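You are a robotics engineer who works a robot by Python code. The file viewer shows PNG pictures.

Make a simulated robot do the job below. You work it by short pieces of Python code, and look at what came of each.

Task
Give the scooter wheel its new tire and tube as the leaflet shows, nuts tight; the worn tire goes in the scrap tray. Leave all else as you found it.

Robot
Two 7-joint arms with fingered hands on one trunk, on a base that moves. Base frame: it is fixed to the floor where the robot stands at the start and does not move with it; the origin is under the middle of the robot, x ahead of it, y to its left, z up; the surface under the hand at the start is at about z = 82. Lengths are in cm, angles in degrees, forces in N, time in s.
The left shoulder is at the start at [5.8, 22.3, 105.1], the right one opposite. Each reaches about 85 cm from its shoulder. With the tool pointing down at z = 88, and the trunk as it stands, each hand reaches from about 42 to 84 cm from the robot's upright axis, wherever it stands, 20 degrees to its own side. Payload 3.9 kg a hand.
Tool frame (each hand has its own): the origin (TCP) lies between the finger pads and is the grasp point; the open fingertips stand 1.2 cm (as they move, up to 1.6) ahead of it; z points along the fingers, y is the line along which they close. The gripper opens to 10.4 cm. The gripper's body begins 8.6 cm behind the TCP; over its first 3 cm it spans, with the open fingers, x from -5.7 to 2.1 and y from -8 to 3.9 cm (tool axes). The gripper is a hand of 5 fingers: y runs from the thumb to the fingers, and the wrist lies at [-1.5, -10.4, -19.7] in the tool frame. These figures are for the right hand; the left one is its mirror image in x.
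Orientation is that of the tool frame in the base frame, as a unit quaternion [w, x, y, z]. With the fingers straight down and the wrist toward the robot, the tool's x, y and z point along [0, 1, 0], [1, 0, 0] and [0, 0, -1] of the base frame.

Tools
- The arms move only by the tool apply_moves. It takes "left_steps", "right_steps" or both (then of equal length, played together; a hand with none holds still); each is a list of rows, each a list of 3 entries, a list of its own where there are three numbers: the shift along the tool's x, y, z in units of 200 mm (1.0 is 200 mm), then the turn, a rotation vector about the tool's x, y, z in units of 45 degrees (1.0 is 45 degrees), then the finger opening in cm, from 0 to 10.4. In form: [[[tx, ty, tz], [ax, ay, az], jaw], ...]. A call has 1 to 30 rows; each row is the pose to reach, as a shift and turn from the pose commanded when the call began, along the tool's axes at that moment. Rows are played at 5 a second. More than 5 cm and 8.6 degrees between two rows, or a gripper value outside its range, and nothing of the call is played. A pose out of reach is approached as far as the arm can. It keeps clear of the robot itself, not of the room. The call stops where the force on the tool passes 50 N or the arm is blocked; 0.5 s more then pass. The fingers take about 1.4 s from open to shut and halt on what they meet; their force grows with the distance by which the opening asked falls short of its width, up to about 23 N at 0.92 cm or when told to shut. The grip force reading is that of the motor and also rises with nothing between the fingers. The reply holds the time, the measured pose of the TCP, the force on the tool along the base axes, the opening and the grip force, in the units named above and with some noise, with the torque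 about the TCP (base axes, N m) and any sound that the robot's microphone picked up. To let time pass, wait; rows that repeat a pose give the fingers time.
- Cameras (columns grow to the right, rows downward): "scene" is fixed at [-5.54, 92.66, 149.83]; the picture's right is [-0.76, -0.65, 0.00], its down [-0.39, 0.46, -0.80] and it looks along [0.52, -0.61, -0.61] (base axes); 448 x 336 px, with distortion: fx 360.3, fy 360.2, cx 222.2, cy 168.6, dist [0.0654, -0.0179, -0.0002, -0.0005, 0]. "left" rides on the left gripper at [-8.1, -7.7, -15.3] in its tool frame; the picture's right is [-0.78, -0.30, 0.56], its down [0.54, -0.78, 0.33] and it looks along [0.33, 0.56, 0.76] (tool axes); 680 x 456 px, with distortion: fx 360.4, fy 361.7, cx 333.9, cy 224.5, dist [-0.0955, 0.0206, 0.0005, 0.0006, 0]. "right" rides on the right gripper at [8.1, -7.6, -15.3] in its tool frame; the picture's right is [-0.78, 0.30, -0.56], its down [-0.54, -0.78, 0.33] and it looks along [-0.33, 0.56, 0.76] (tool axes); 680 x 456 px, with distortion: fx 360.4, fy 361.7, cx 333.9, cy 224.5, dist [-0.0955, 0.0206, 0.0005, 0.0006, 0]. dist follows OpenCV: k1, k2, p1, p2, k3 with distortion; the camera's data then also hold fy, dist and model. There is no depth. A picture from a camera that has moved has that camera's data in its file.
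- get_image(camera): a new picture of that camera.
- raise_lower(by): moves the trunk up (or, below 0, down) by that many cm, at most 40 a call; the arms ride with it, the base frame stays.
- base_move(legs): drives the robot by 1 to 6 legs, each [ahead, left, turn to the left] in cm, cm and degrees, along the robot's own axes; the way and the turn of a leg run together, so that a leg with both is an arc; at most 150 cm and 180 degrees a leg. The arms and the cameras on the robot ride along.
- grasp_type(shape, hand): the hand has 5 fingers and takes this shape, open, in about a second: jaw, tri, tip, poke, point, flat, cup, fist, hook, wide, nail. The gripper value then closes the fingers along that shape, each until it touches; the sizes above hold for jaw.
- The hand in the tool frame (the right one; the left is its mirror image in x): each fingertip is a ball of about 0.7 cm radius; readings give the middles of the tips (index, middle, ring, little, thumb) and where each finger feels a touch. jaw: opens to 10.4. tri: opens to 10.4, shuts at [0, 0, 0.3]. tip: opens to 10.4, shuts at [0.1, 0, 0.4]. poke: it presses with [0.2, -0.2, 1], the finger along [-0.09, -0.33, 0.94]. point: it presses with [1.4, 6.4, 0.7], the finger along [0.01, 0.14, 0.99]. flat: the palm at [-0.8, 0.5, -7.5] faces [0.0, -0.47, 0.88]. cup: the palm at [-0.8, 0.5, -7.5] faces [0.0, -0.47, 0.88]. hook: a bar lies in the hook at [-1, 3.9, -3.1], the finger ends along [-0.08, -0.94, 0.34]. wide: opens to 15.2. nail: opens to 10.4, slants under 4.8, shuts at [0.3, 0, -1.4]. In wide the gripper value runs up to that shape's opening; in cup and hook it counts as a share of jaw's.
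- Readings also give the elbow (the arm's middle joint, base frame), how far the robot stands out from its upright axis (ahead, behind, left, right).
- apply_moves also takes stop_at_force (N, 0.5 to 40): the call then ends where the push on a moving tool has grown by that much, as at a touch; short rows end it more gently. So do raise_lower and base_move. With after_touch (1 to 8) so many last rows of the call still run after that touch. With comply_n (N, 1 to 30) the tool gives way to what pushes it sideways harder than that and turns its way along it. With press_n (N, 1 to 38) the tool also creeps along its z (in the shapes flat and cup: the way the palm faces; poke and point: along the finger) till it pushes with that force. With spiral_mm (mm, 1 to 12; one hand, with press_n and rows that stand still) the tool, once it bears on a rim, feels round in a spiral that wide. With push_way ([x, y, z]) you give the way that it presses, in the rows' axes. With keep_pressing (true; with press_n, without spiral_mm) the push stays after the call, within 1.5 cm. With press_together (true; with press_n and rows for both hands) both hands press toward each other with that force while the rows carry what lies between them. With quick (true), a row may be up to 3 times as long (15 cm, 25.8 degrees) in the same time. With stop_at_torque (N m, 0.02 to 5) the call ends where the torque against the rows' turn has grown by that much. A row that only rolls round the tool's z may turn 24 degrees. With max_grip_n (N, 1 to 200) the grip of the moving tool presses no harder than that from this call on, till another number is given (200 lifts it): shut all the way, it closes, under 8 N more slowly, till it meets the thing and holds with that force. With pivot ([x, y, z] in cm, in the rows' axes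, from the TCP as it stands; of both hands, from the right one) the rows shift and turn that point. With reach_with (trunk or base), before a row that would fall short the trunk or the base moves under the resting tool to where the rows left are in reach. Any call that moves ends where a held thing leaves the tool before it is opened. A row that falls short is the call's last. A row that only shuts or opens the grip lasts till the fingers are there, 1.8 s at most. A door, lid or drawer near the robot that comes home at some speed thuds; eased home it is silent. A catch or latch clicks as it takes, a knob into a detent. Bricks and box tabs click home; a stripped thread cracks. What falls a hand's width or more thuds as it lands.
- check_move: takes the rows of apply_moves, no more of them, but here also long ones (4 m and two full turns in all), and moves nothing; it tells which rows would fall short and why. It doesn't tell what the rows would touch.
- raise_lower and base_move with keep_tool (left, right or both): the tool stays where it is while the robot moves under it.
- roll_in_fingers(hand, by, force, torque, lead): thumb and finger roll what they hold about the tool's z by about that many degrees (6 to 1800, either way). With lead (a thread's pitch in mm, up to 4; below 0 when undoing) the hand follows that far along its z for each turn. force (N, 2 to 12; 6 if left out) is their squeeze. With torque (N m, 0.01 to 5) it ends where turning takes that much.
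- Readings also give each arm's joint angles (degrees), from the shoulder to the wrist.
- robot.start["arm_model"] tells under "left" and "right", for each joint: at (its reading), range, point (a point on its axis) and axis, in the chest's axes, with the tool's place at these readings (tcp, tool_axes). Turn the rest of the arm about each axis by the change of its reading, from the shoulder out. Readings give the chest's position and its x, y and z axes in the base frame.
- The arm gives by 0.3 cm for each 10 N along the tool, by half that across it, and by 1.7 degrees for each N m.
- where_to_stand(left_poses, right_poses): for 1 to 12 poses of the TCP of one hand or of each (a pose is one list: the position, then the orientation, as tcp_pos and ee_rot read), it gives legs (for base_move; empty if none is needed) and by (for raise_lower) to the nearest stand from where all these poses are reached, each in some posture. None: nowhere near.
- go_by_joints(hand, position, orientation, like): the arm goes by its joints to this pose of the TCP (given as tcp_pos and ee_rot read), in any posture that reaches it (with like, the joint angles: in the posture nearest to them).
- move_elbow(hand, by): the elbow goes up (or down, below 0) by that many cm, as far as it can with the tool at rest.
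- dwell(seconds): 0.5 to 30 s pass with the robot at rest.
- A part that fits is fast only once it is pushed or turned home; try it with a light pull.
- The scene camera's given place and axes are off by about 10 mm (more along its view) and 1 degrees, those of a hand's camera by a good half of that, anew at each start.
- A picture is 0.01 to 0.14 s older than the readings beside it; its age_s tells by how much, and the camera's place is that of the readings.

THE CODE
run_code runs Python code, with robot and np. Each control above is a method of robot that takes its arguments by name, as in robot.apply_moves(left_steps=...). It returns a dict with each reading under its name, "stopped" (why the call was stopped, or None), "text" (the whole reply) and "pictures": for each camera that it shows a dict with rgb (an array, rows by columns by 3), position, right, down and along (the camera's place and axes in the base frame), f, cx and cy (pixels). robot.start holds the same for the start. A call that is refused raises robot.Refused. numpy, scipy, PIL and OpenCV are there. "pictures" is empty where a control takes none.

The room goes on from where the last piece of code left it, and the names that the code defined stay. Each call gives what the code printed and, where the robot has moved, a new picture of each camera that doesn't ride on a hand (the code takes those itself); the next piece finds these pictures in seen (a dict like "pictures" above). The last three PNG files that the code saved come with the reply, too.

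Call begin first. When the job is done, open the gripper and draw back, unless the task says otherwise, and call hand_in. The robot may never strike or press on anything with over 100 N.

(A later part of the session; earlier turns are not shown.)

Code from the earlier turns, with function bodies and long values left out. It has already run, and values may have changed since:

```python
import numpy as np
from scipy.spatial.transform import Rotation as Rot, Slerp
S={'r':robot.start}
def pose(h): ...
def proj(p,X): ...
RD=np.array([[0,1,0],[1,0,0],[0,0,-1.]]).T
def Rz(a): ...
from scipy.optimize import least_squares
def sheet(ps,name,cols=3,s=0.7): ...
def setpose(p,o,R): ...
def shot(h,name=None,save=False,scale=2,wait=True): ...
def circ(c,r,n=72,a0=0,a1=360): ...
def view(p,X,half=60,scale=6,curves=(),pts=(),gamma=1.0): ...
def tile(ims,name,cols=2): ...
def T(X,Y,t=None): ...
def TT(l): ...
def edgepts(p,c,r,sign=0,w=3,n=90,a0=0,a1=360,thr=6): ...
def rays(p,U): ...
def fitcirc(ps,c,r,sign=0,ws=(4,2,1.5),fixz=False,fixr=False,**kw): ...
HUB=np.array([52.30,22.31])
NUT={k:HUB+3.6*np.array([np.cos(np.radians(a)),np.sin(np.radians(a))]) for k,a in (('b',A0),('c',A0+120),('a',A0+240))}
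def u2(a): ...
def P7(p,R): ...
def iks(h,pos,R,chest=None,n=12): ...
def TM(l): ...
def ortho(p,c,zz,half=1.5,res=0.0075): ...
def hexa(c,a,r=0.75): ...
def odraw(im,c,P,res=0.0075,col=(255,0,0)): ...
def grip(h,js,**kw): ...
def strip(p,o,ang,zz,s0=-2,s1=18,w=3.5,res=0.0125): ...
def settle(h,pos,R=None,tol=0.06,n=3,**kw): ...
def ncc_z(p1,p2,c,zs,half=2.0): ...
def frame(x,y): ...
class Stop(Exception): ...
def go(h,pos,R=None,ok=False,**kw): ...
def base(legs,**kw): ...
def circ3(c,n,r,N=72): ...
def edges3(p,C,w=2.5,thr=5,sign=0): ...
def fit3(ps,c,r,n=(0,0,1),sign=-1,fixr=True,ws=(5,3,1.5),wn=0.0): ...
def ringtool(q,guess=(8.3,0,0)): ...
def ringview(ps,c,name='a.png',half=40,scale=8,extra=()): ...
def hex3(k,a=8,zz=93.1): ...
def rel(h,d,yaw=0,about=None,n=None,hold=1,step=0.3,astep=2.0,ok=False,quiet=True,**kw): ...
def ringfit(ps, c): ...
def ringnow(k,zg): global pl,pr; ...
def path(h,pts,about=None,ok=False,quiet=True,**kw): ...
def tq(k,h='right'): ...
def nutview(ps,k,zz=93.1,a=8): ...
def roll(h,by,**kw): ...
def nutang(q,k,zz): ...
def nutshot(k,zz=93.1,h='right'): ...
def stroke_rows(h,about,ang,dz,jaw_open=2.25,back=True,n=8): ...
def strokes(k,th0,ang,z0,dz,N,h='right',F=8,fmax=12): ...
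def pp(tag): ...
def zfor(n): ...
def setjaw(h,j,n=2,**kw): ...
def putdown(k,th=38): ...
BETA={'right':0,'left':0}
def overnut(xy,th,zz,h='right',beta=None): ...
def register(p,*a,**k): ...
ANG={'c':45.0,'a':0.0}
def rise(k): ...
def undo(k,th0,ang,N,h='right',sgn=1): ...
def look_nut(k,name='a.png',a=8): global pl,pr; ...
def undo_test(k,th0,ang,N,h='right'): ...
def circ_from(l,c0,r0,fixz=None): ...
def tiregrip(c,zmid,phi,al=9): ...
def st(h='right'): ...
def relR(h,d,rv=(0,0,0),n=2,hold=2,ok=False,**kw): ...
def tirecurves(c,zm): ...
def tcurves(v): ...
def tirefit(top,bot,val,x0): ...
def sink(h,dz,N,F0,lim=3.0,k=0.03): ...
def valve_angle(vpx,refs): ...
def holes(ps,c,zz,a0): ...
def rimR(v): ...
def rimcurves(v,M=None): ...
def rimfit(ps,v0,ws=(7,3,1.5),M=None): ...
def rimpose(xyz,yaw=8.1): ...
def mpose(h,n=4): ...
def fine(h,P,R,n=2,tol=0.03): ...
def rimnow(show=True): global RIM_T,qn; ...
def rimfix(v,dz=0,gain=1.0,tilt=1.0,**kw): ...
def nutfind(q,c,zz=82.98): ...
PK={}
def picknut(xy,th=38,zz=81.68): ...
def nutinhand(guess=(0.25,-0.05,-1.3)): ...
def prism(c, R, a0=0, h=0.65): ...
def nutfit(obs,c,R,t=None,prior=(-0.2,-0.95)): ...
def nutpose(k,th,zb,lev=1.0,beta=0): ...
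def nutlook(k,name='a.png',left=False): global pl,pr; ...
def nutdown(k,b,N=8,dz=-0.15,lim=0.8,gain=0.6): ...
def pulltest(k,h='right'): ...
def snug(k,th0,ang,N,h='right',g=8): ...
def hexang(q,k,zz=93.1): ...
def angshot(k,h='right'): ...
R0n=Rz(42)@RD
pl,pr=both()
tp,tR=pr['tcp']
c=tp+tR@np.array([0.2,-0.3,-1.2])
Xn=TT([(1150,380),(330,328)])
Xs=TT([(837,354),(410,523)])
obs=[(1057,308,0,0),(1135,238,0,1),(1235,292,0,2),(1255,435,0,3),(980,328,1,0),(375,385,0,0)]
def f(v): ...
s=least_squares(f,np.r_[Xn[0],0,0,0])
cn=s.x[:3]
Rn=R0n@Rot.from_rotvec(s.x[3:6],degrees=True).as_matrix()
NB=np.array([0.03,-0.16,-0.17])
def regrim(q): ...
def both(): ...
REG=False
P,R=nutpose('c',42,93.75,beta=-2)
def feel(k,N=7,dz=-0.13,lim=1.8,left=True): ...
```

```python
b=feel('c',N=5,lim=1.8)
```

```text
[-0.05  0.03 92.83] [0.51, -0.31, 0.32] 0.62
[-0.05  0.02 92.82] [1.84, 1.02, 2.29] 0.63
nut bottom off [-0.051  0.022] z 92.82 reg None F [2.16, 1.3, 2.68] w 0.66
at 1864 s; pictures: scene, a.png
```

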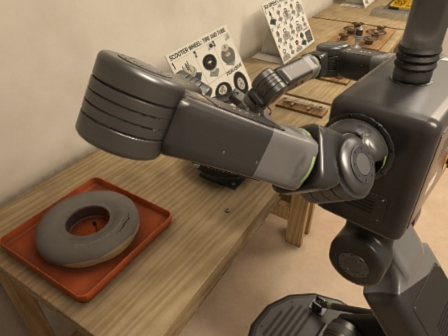

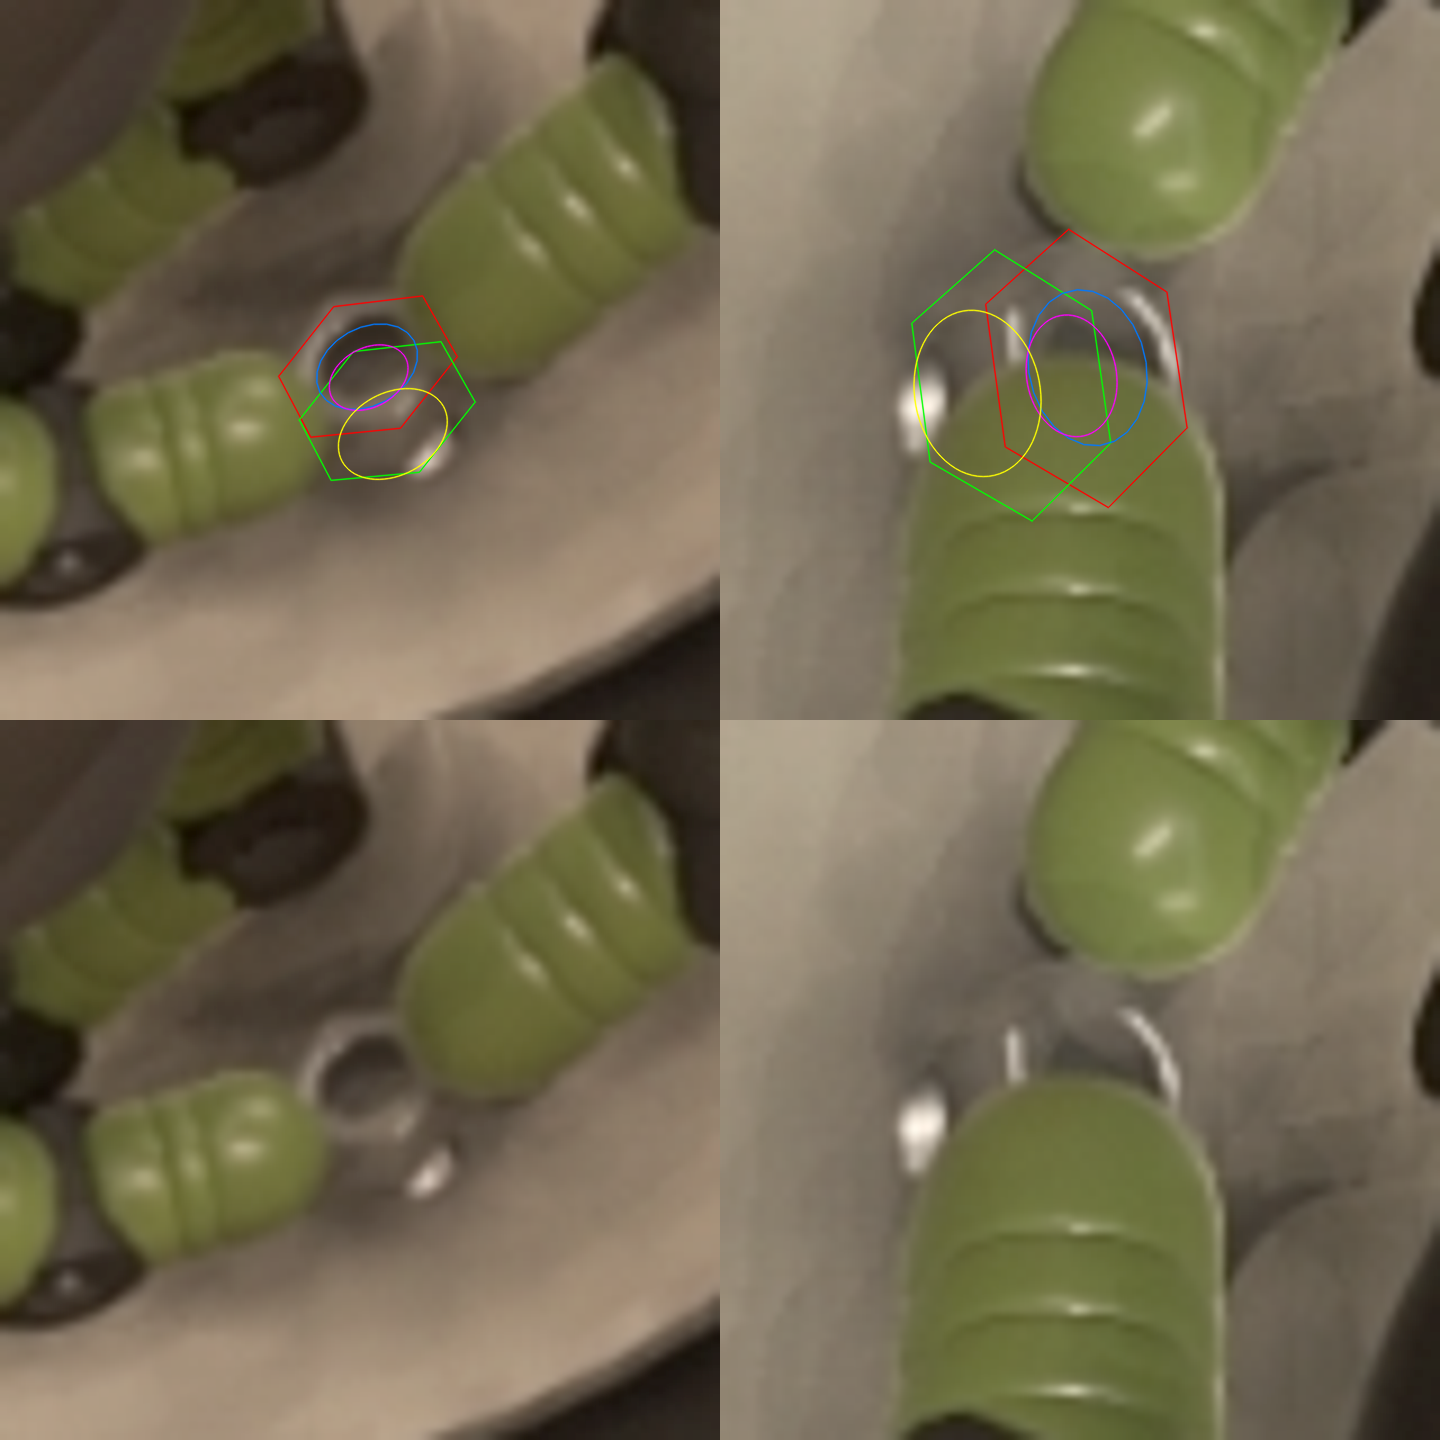

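```python
r=go('left',[50,55,110],Rz(-45)@RD,step=2,quiet=True)
r=go('left',[54,56,110],Rz(-55)@RD,step=2,quiet=True); st()
relR('right',[0.06,0.04,0.0],n=1,hold=2)
r=rel('right',[0,0,-0.02],yaw=-50,about=NUT['c'],astep=5,hold=3); st()
setjaw('right',1.4,2); setjaw('right',2.25,2)
ANG['c']=1400
r=rel('right',[0,0,2],step=0.7)
REG=True
look_nut('c',a=22)
```

```text
[50.18 25.23 92.65] F [3.2, -0.1, 1.1] Ttool [-0.    0.02  0.02] w 0.62 gf 7.7 tipz [-1.26, -5.95, -6.58, -7.02, -1.48]
[50.23 25.15 92.7 ] F [2.79, 0.25, 2.1] Ttool [ 0.01  0.04 -0.04] w 0.66 gf 8.3 tipz [-1.26, -5.95, -6.58, -7.02, -1.52]
at 1874 s; pictures: scene, a.png
```

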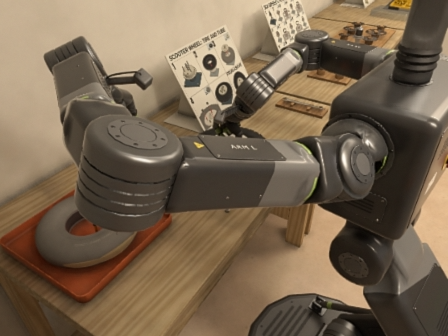

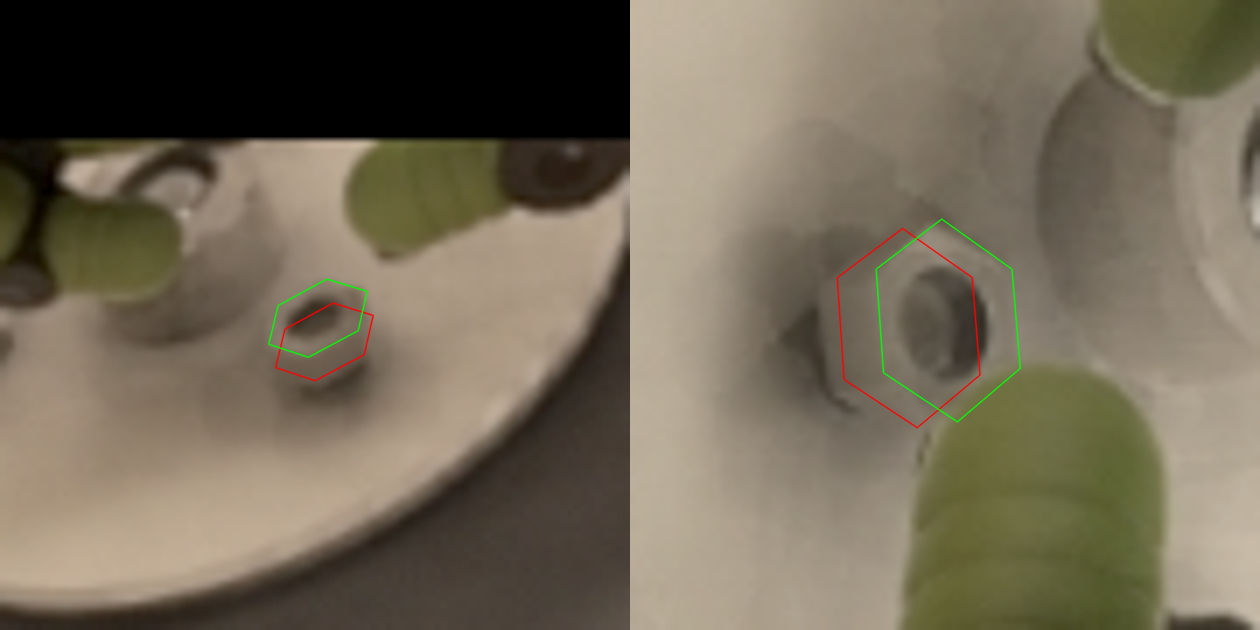

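```python
P,R=overnut(NUT['c'],45,93.8); go('right',P,R,jaw=2.25,step=0.7,quiet=True,hold=1)
P,R=overnut(NUT['c'],45,92.15); go('right',P,R,step=0.3,quiet=True,hold=1,stop_at_force=4); st()
ANG['c']=1380
undo('c',45,-54,6)
pulltest('c')
look_nut('c',a=21)
```

```text
[50.59 24.65 92.37] F [-0.4, -0.4, -0.1] Ttool [-0.   -0.03 -0.  ] w 2.23 gf 0.2 tipz [-1.51, -4.73, -5.56, -6.22, -1.5]
c 1056 [50.6, 24.79, 92.19]
right t 1923.5 pos [50.58, 24.74, 92.16] q [0.12, 0.377, 0.917, -0.05] F [0.2, 0.9, -0.3] T [-0.01, -0.03, 0.02] w 0.97 gf 3.7 stop None
   >> left_mean force: [0.0, -0.07, 0.05]
   >> right_mean force: [-1.48, 1.4, 0.36]
   >> right_touch: [[0.18, 0.6, -1.27], -, -, -, [0.41, -0.69, -1.5]]
   >> right joints allow a turn about the tool's z of: [120.0, -210.0]
   tips [[0.26, 1.05, -1.4], [-0.9, -0.4, -5.31], [-2.53, -0.65, -6.12], [-3.6, -0.75, -6.56], [0.24, -1.37, -1.53]]
pull [([-1.09, 0.63, -1.25], 0.98)]
at 1928 s; pictures: scene, a.png
```

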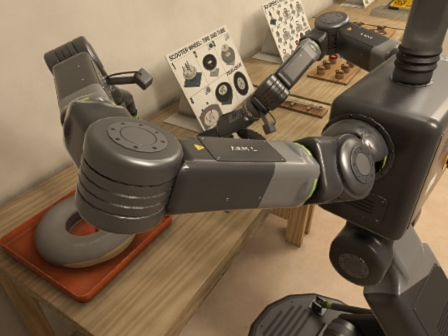

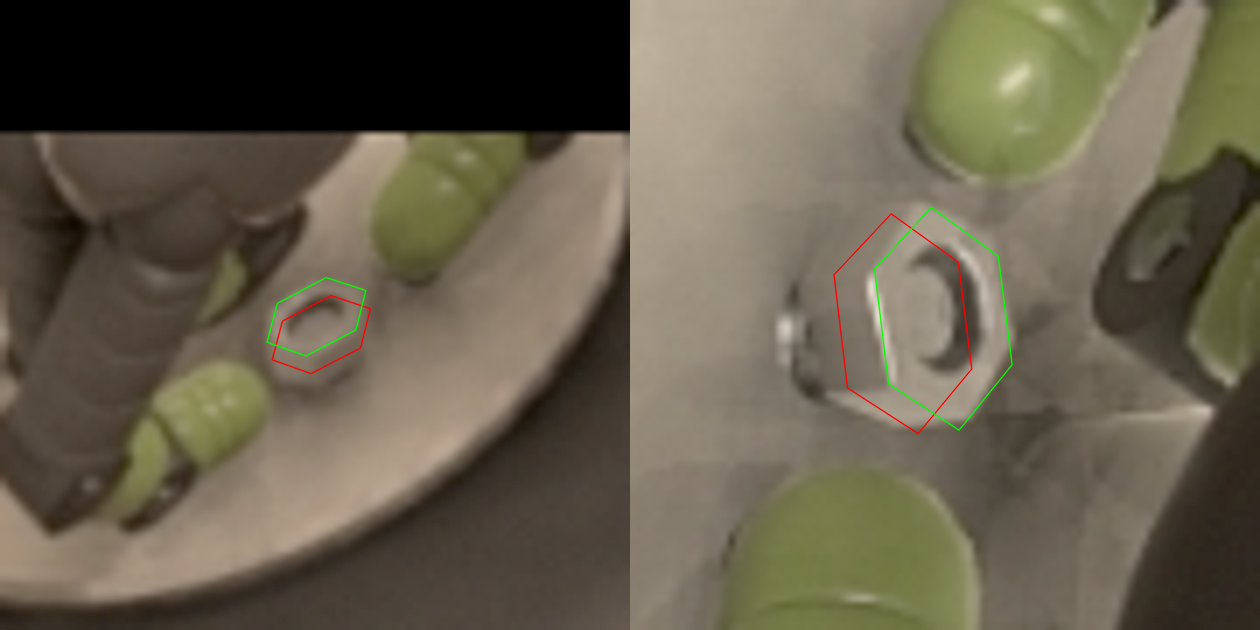

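```python
ANG['c']=1020
undo('c',45,-54,16); ANG['c']=60
look_nut('c',a=21)
snug('c',45,-54,4)
```

```text
c 156 [50.51, 24.8, 91.94]
0 6 [1.0, 0.93, -0.02, 0.94, 0.0] []
1 -48 [0.97, 0.97, -0.02, 0.97, 0.0] []
2 -102 [1.0, 0.83, 0.0, 0.83, 0.03] []
3 -156 [0.94, 0.87, 0.03, 0.86, 0.01] []
at 2077 s; pictures: scene, a.png, b.png
```

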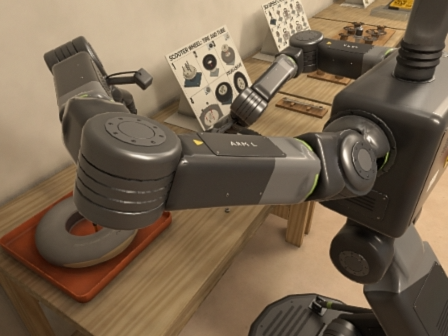

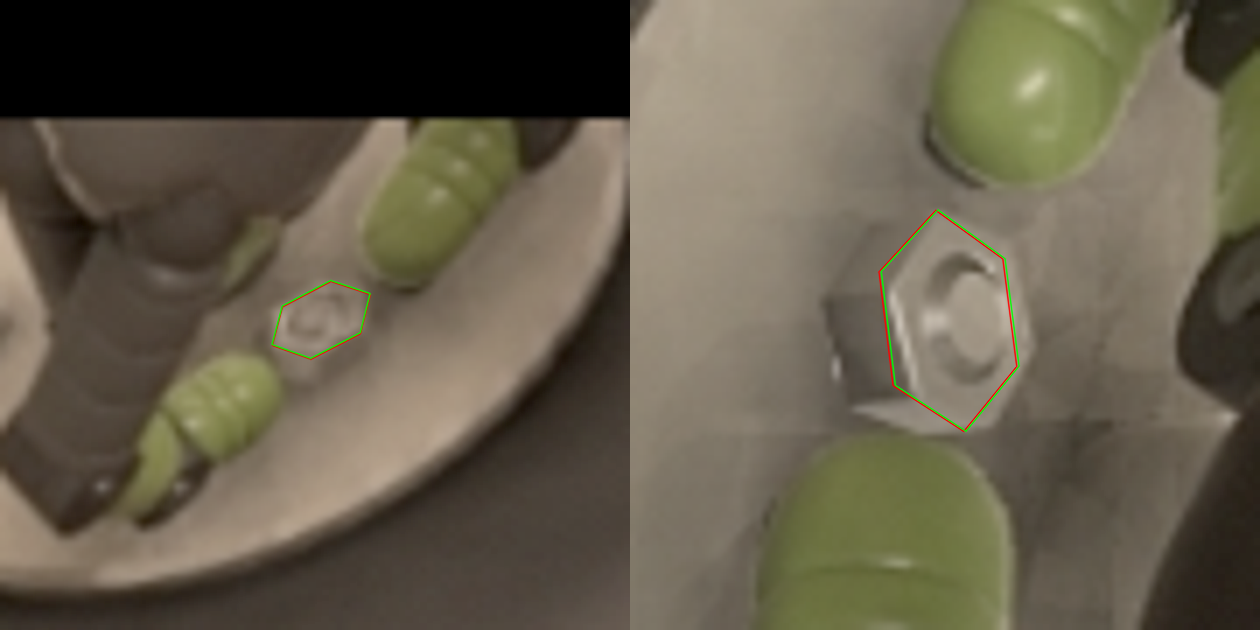

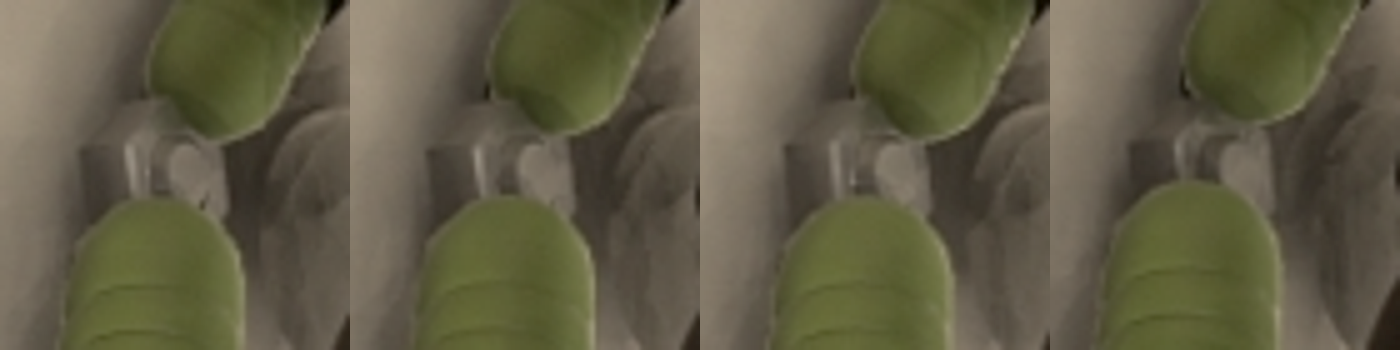

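```python
def seatcheck(k,th0,ang=-30,n=2):
    P,R=overnut(NUT[k],th0,91.8); go('right',P,R,quiet=True,astep=7.5,hold=1); settle('right',P,R,tol=0.1,n=2)
    a0,im=angshot(k); ims=[im]; A=[a0]
    for i in range(n):
        setjaw('right',0,3,max_grip_n=10); r=rel('right',[0,0,0],yaw=ang,about=NUT[k],astep=4,hold=2); tq(k); setjaw('right',2.25)
        go('right',P,R,quiet=True,astep=7.5,hold=1); settle('right',P,R,tol=0.1,n=2)
        a1,im=angshot(k); ims.append(im); A.append(a1)
    print(A); tile(ims,'a.png',3)
seatcheck('c',40,-35)
```

```text
yaw 5.2 tq 0.04 F [ 4.6 -1.1  6.4] T [ 0.1  -0.07  0.01] w 0.99 gf 10.7 tips [[0.45, 1.16, -1.48], [-0.91, -0.25, -5.89], [0.23, -1.33, -1.59]] []
yaw 4.5 tq 0.03 F [1.7 1.3 3.3] T [0.02 0.01 0.02] w 0.94 gf 10.1 tips [[0.26, 1.12, -1.44], [-0.84, -0.25, -5.77], [0.17, -1.33, -1.63]] []
[np.float64(31.5), np.float64(49.5), np.float64(33.0)]
at 2099 s; pictures: scene, a.png
```

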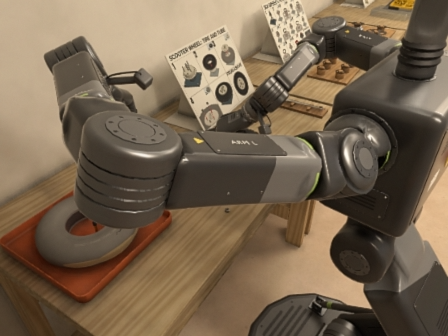

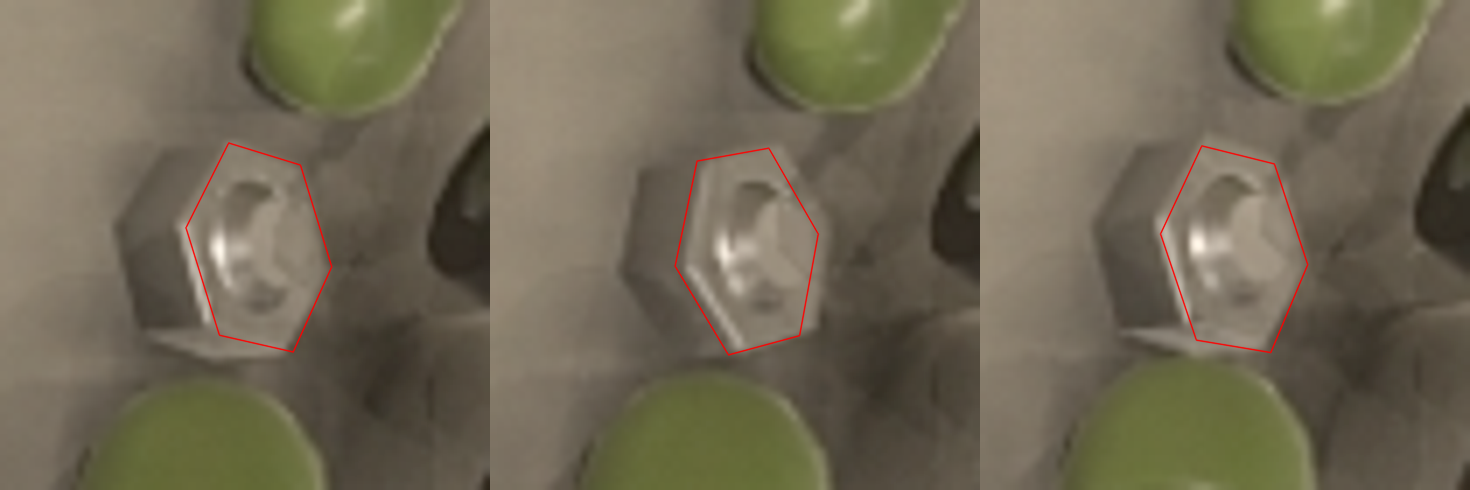

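```python
seatcheck('c',45,-45,n=4)
```

```text
yaw -0.4 tq 0.00 F [ 0.6 -1.   3.2] T [ 0.03 -0.01  0.  ] w 1.15 gf 9.9 tips [[0.33, 1.22, -1.5], [-0.82, -0.19, -5.79], [0.15, -1.19, -1.53]] []
yaw 0.4 tq 0.04 F [ 1.4 -1.4  2.7] T [0.02 0.03 0.03] w 0.93 gf 10.0 tips [[0.33, 1.12, -1.44], [-0.78, -0.27, -5.88], [0.12, -1.38, -1.46]] []
yaw 0.1 tq 0.06 F [ 3.2 -0.6  0.9] T [0.06 0.01 0.04] w 0.91 gf 10.5 tips [[0.28, 1.23, -1.36], [-0.85, -0.27, -5.88], [0.11, -1.3, -1.42]] []
yaw 0.1 tq 0.02 F [ 2.4 -0.6  2.6] T [-0.01  0.05  0.01] w 0.76 gf 9.5 tips [[0.34, 1.03, -1.31], [-0.88, -0.21, -5.94], [0.23, -1.34, -1.49]] []
[np.float64(30.0), np.float64(9.0), np.float64(58.5), np.float64(55.5), np.float64(42.0)]
at 2142 s; pictures: scene, a.png
```

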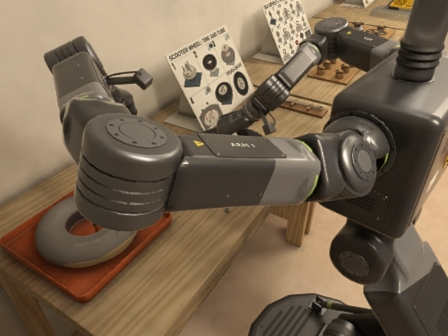

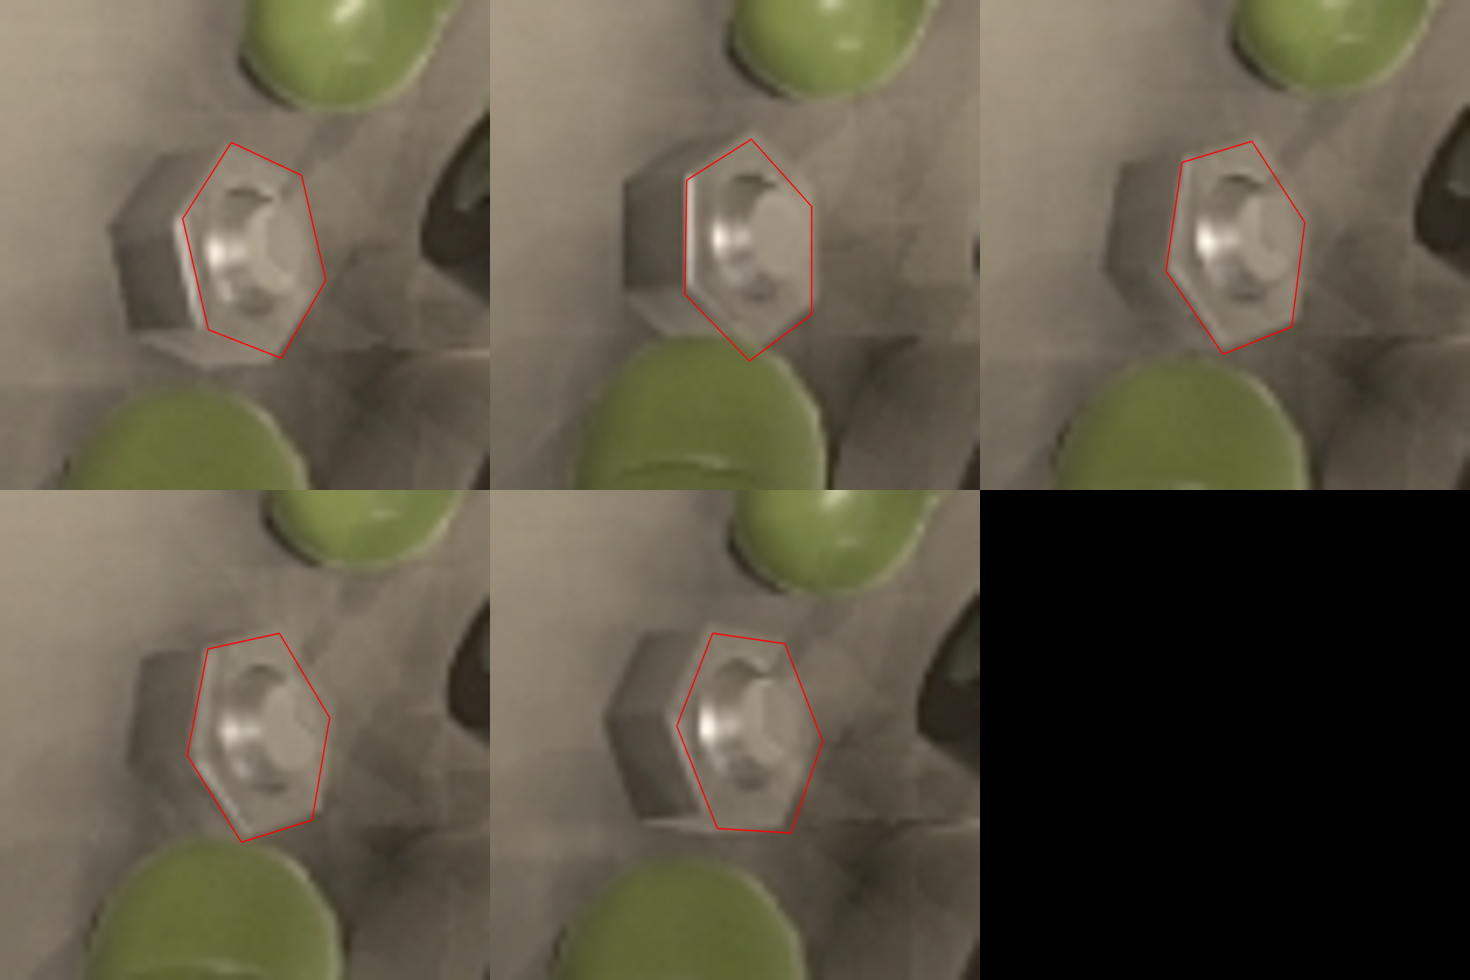

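```python
r=rel('right',[0,0,6],step=0.8,hold=0)
BETA['right']=0
r=go('right',[50,22,101],Rz(30)@RD,step=1.5,quiet=True)
r=go('left',[46,60,114],Rz(-30)@RD,step=2.5,quiet=True)
base([[-4.5,13,0]])
P,R=overnut(PK['a'],38,99); r=go('right',P,R,step=2,quiet=True)
P,R=overnut(PK['a'],38,85.5); r=go('right',P,R,step=1.5,hold=2); print(r['right_joint angles'])
q2=shot('right'); q2['nomask']=True; f=nutfind(q2,PK['a']); print(f,PK['a'])
tile([view(q2,f[0][:3],half=70,scale=5,curves=[circ(f[0][:3],0.42)])],'a.png',1)
```

```text
base [4.16, 38.27, -0.3] None
right t 2152.8 pos [41.24, 37.0, 85.5] q [-0.002, 0.438, 0.899, 0.002] F [-0.2, -0.5, 0.5] T [0.03, 0.04, -0.01] w 2.27 gf 0.1 stop None
   >> left_mean force: [0.06, -0.01, -0.03]
   >> right_mean force: [0.08, 0.55, -0.23]
   >> right joints allow a turn about the tool's z of: [110.0, -40.0]
[80.3, 33.4, -104.1, 123.5, 35.5, -60.0, 68.0]
(array([40.77 , 37.029, 82.98 ,  0.418]), 92, np.float64(0.006)) [40.816 37.144]
at 2153 s; pictures: scene, a.png
```

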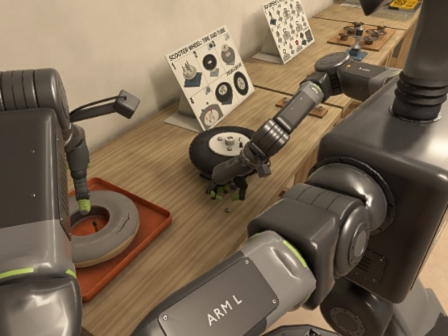

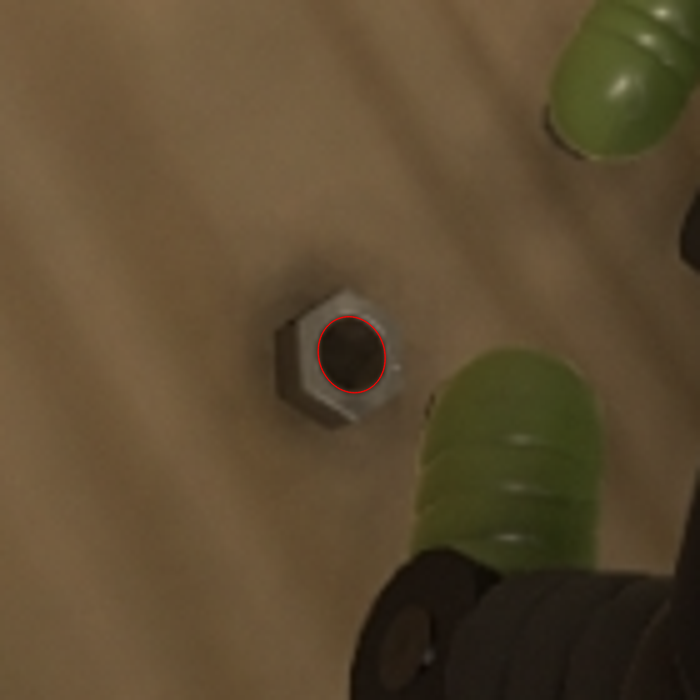

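```python
picknut((PK['a']+2*f[0][:2])/3)
assert S['r']['right_gripper_width']>0.5
r=rel('right',[0,0,13.5],step=2,hold=0)
P,R=overnut(NUT['a'],26,98); r=go('right',P,R,step=2,quiet=True)
P,R=overnut(NUT['a'],26,94.6); r=go('right',P,R,step=0.7,hold=2,stop_at_force=3,quiet=True); print(r['right_joint angles'])
r=go('left',[50,46,108],Rz(-55)@RD,step=2.5,hold=0,quiet=True)
r=go('left',[51,40,103],Rz(-55)@RD,step=1,hold=1,quiet=True)
NB=np.array([0.27,-0.23,-0.35]); NR=np.eye(3)
b=nutlook('a',left=True); print(pl['position'],pr['position'],pl.get('reg')); sheet([pl,pr],'b.png',2,1)
```

```text
[40.83 36.91 81.71] F [-0.23, 0.25, 0.13] Ttool [-0.02 -0.    0.02] w 2.27 gf 0.1 tipz [-1.36, -4.73, -5.63, -6.16, -1.57]
right t 2159.5 pos [40.82, 36.9, 81.75] q [0.001, 0.438, 0.899, -0.005] F [-0.5, 0.1, 1.7] T [-0.01, -0.05, 0.04] w 0.68 gf 7.6 stop None
   >> left_mean force: [0.13, -0.07, -0.13]
   >> right_mean force: [-0.1, -0.24, 0.64]
   >> right_touch: [[-0.04, 0.42, -0.74], -, -, -, [-0.15, -0.9, -0.76]]
   >> right joints allow a turn about the tool's z of: [110.0, -40.0]
   tips [[0.29, 0.99, -1.32], [-0.84, -0.42, -5.75], [-2.53, -0.64, -6.41], [-3.59, -0.71, -6.87], [0.28, -1.42, -1.5]]
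[40.82 36.9  81.75] F [-0.1, -0.24, 0.64] Ttool [-0.03 -0.04 -0.04] w 0.68 gf 7.6 tipz [-1.32, -5.75, -6.41, -6.87, -1.5]
[40.85 36.89 84.55] F [-0.06, -0.19, 0.49] Ttool [ 0.01 -0.   -0.03] w 0.69 gf 7.7 tipz [-1.32, -5.84, -6.62, -6.97, -1.5]
[94.2, 59.3, -99.8, 116.3, 64.1, -52.1, 40.8]
nut bottom off [-0.143 -0.181] z 94.86 reg [-0.052 -0.045  0.   ] F [-0.7, 0.02, -0.29] w 0.64
[ 39.713  42.589 117.922] [ 40.938  22.168 109.498] [0.001 0.047 0.   ]
at 2174 s; pictures: scene, a.png, b.png
```

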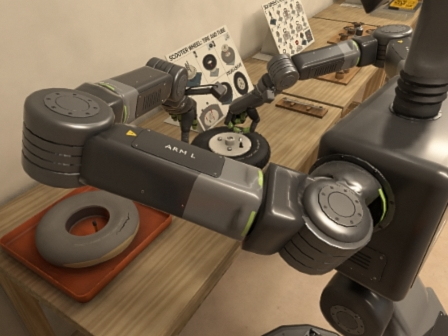

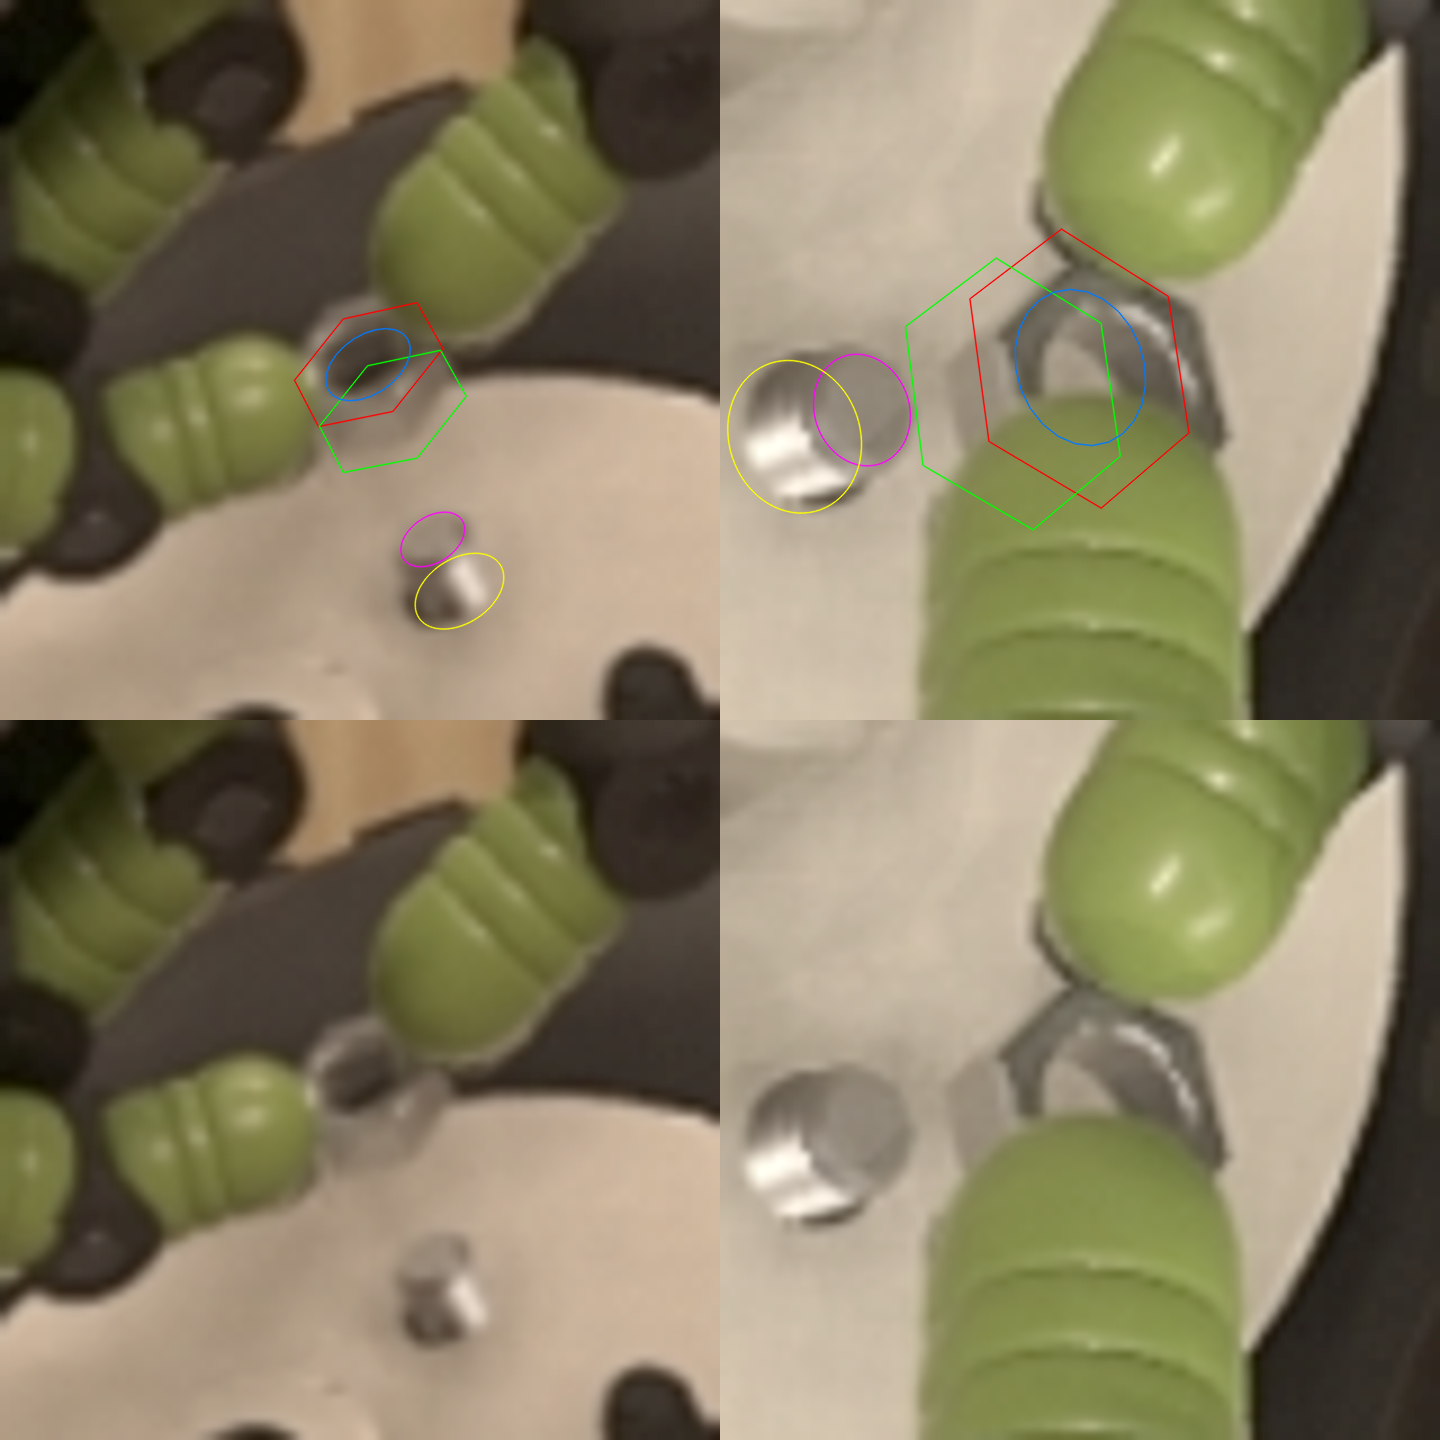

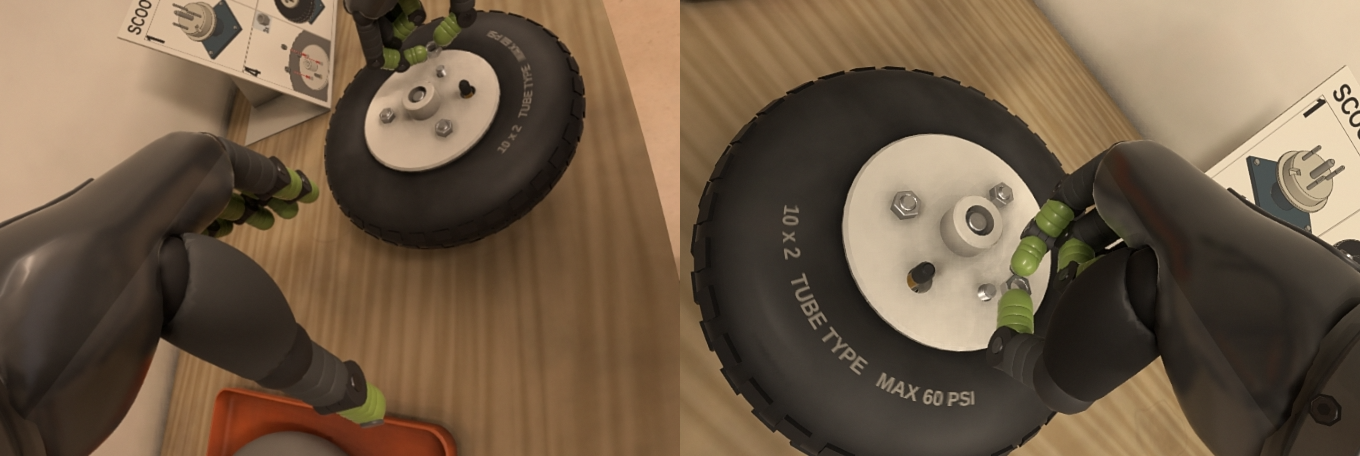

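```python
tp,tR=pr['tcp']; tp=tp+pr['reg']
Xs=TT([(860,408),(440,538)]); print('stud',Xs)
obs=[(998,338,0,0),(1078,262,0,1),(1195,305,0,2),(1227,440,0,3),(945,372,1,0)]
def f(v):
    Rn=tR@Rot.from_rotvec(v[3:6],degrees=True).as_matrix(); cn=v[:3]; P=prism(cn,Rn); out=[]
    for X,Y,lev,k in obs:
        p,u,w=T(X,Y); out+=list(proj(p,P[lev][k])[0]-[u,w])
    p,u,w=T(362,355); out+=list(proj(p,cn)[0]-[u,w])
    return np.r_[out,v[3:6]*0.02]
s=least_squares(f,np.r_[tp+tR@np.array([0.1,-0.2,-1]),0,0,0]); print(s.x,np.abs(s.fun).max())
cn=s.x[:3]; Rn=tR@Rot.from_rotvec(s.x[3:6],degrees=True).as_matrix(); NB=tR.T@(cn+0.65*Rn[:,2]-tp); NR=tR.T@Rn; print('bottom tool',NB)
tile([view(q,cn-[0,0,0.5],half=40,scale=9,curves=prism(cn,Rn),gamma=0.8) for q in (pl,pr)],'b.png')
P,R=nutpose('a',26,93.6,lev=0.6); go('right',P,R,step=0.25,astep=2,quiet=True,hold=2,stop_at_force=3)
b=nutlook('a',left=True)
```

```text
stud (array([50.889, 19.   , 93.292]), [0.03, 0.03])
[50.977 18.533 95.412  0.686 -4.358 -6.195] 0.6243104146297469
bottom tool [-0.08  -0.201 -0.254]
nut bottom off [-0.241  0.149] z 93.75 reg [-0.013  0.019  0.   ] F [-0.07, -0.29, -0.18] w 0.64
at 2177 s; pictures: scene, b.png, a.png
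```

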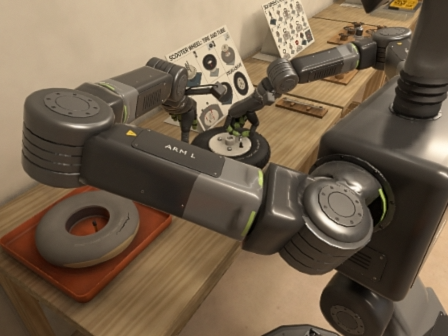

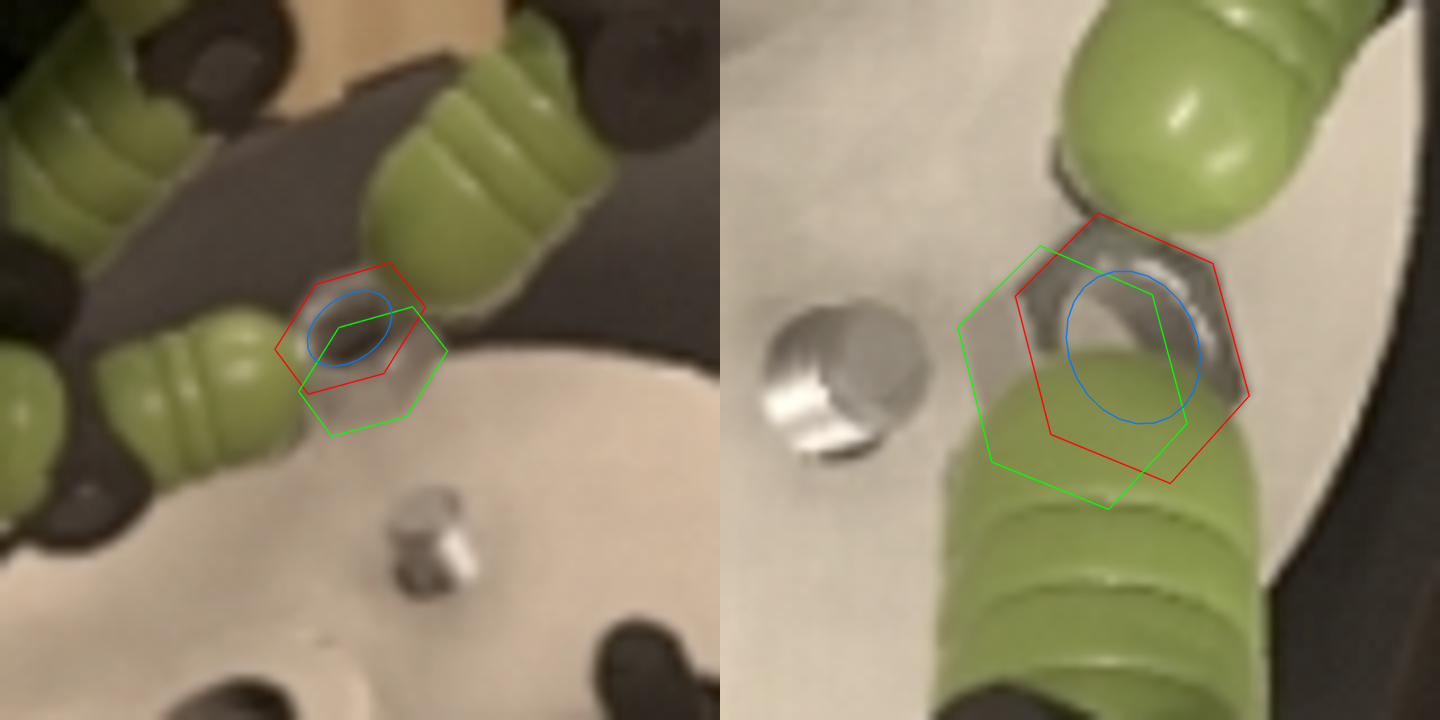

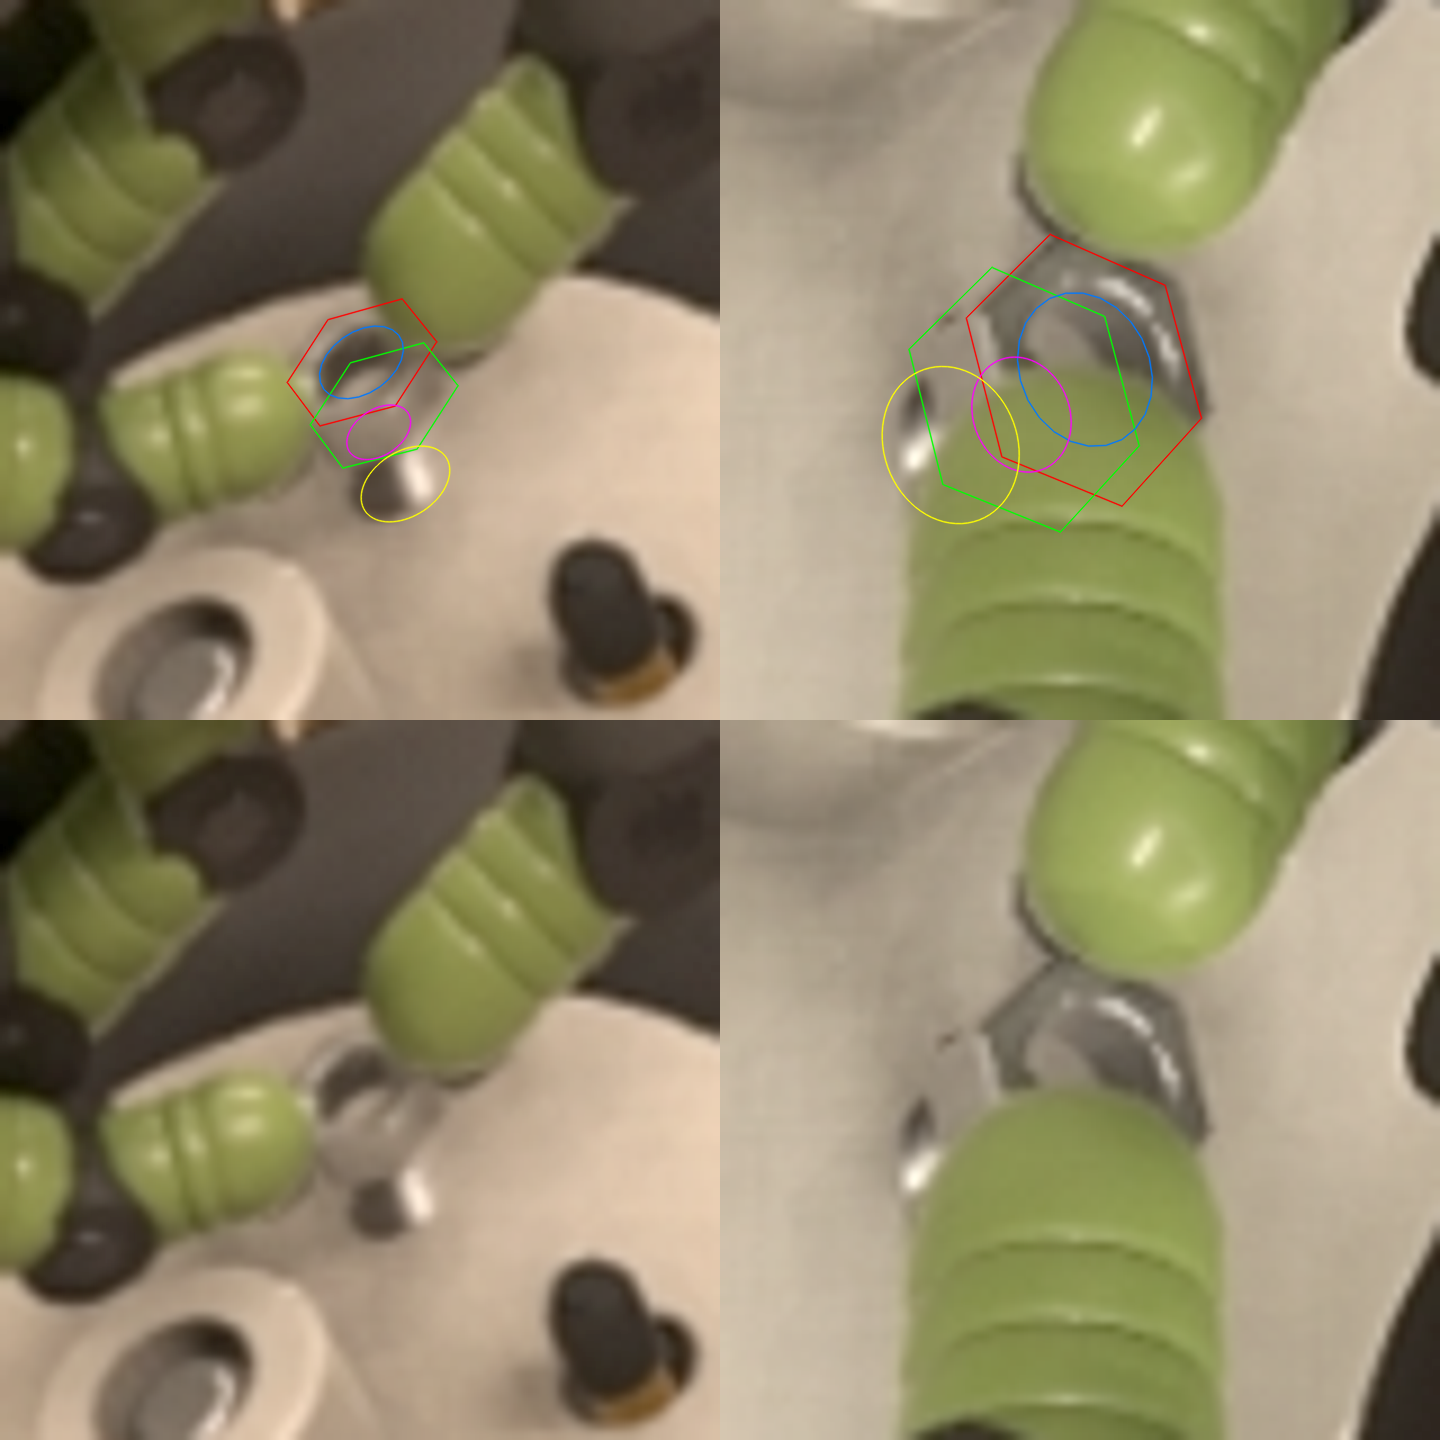

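```python
relR('right',[0.22,-0.15,-0.1],n=2,hold=3); b=nutlook('a','b.png',left=True)
relR('right',np.r_[(NUT['a']-b[:2])*0.6,-0.1],n=1,hold=3)
b=feel('a',N=7,lim=1.5)
```

```text
nut bottom off [ 0.118 -0.082] z 93.64 reg [-0.014  0.099  0.   ] F [-0.15, 0.14, 0.11] w 0.64
[ 0.   -0.   93.33] [-0.13, 0.06, -0.13] 0.65
[-0.07 -0.06 93.13] [0.31, 0.11, 0.01] 0.65
[ 0.04 -0.08 93.  ] [0.26, -0.08, -0.04] 0.61
[ 0.13 -0.15 92.95] [-0.06, 0.1, 1.17] 0.55
[ 0.13 -0.15 92.95] [0.82, 0.71, 2.53] 0.55
nut bottom off [ 0.114 -0.057] z 92.95 reg [-0.016  0.094  0.   ] F [1.56, 0.83, 2.32] w 0.55
at 2186 s; pictures: scene, b.png, a.png
```

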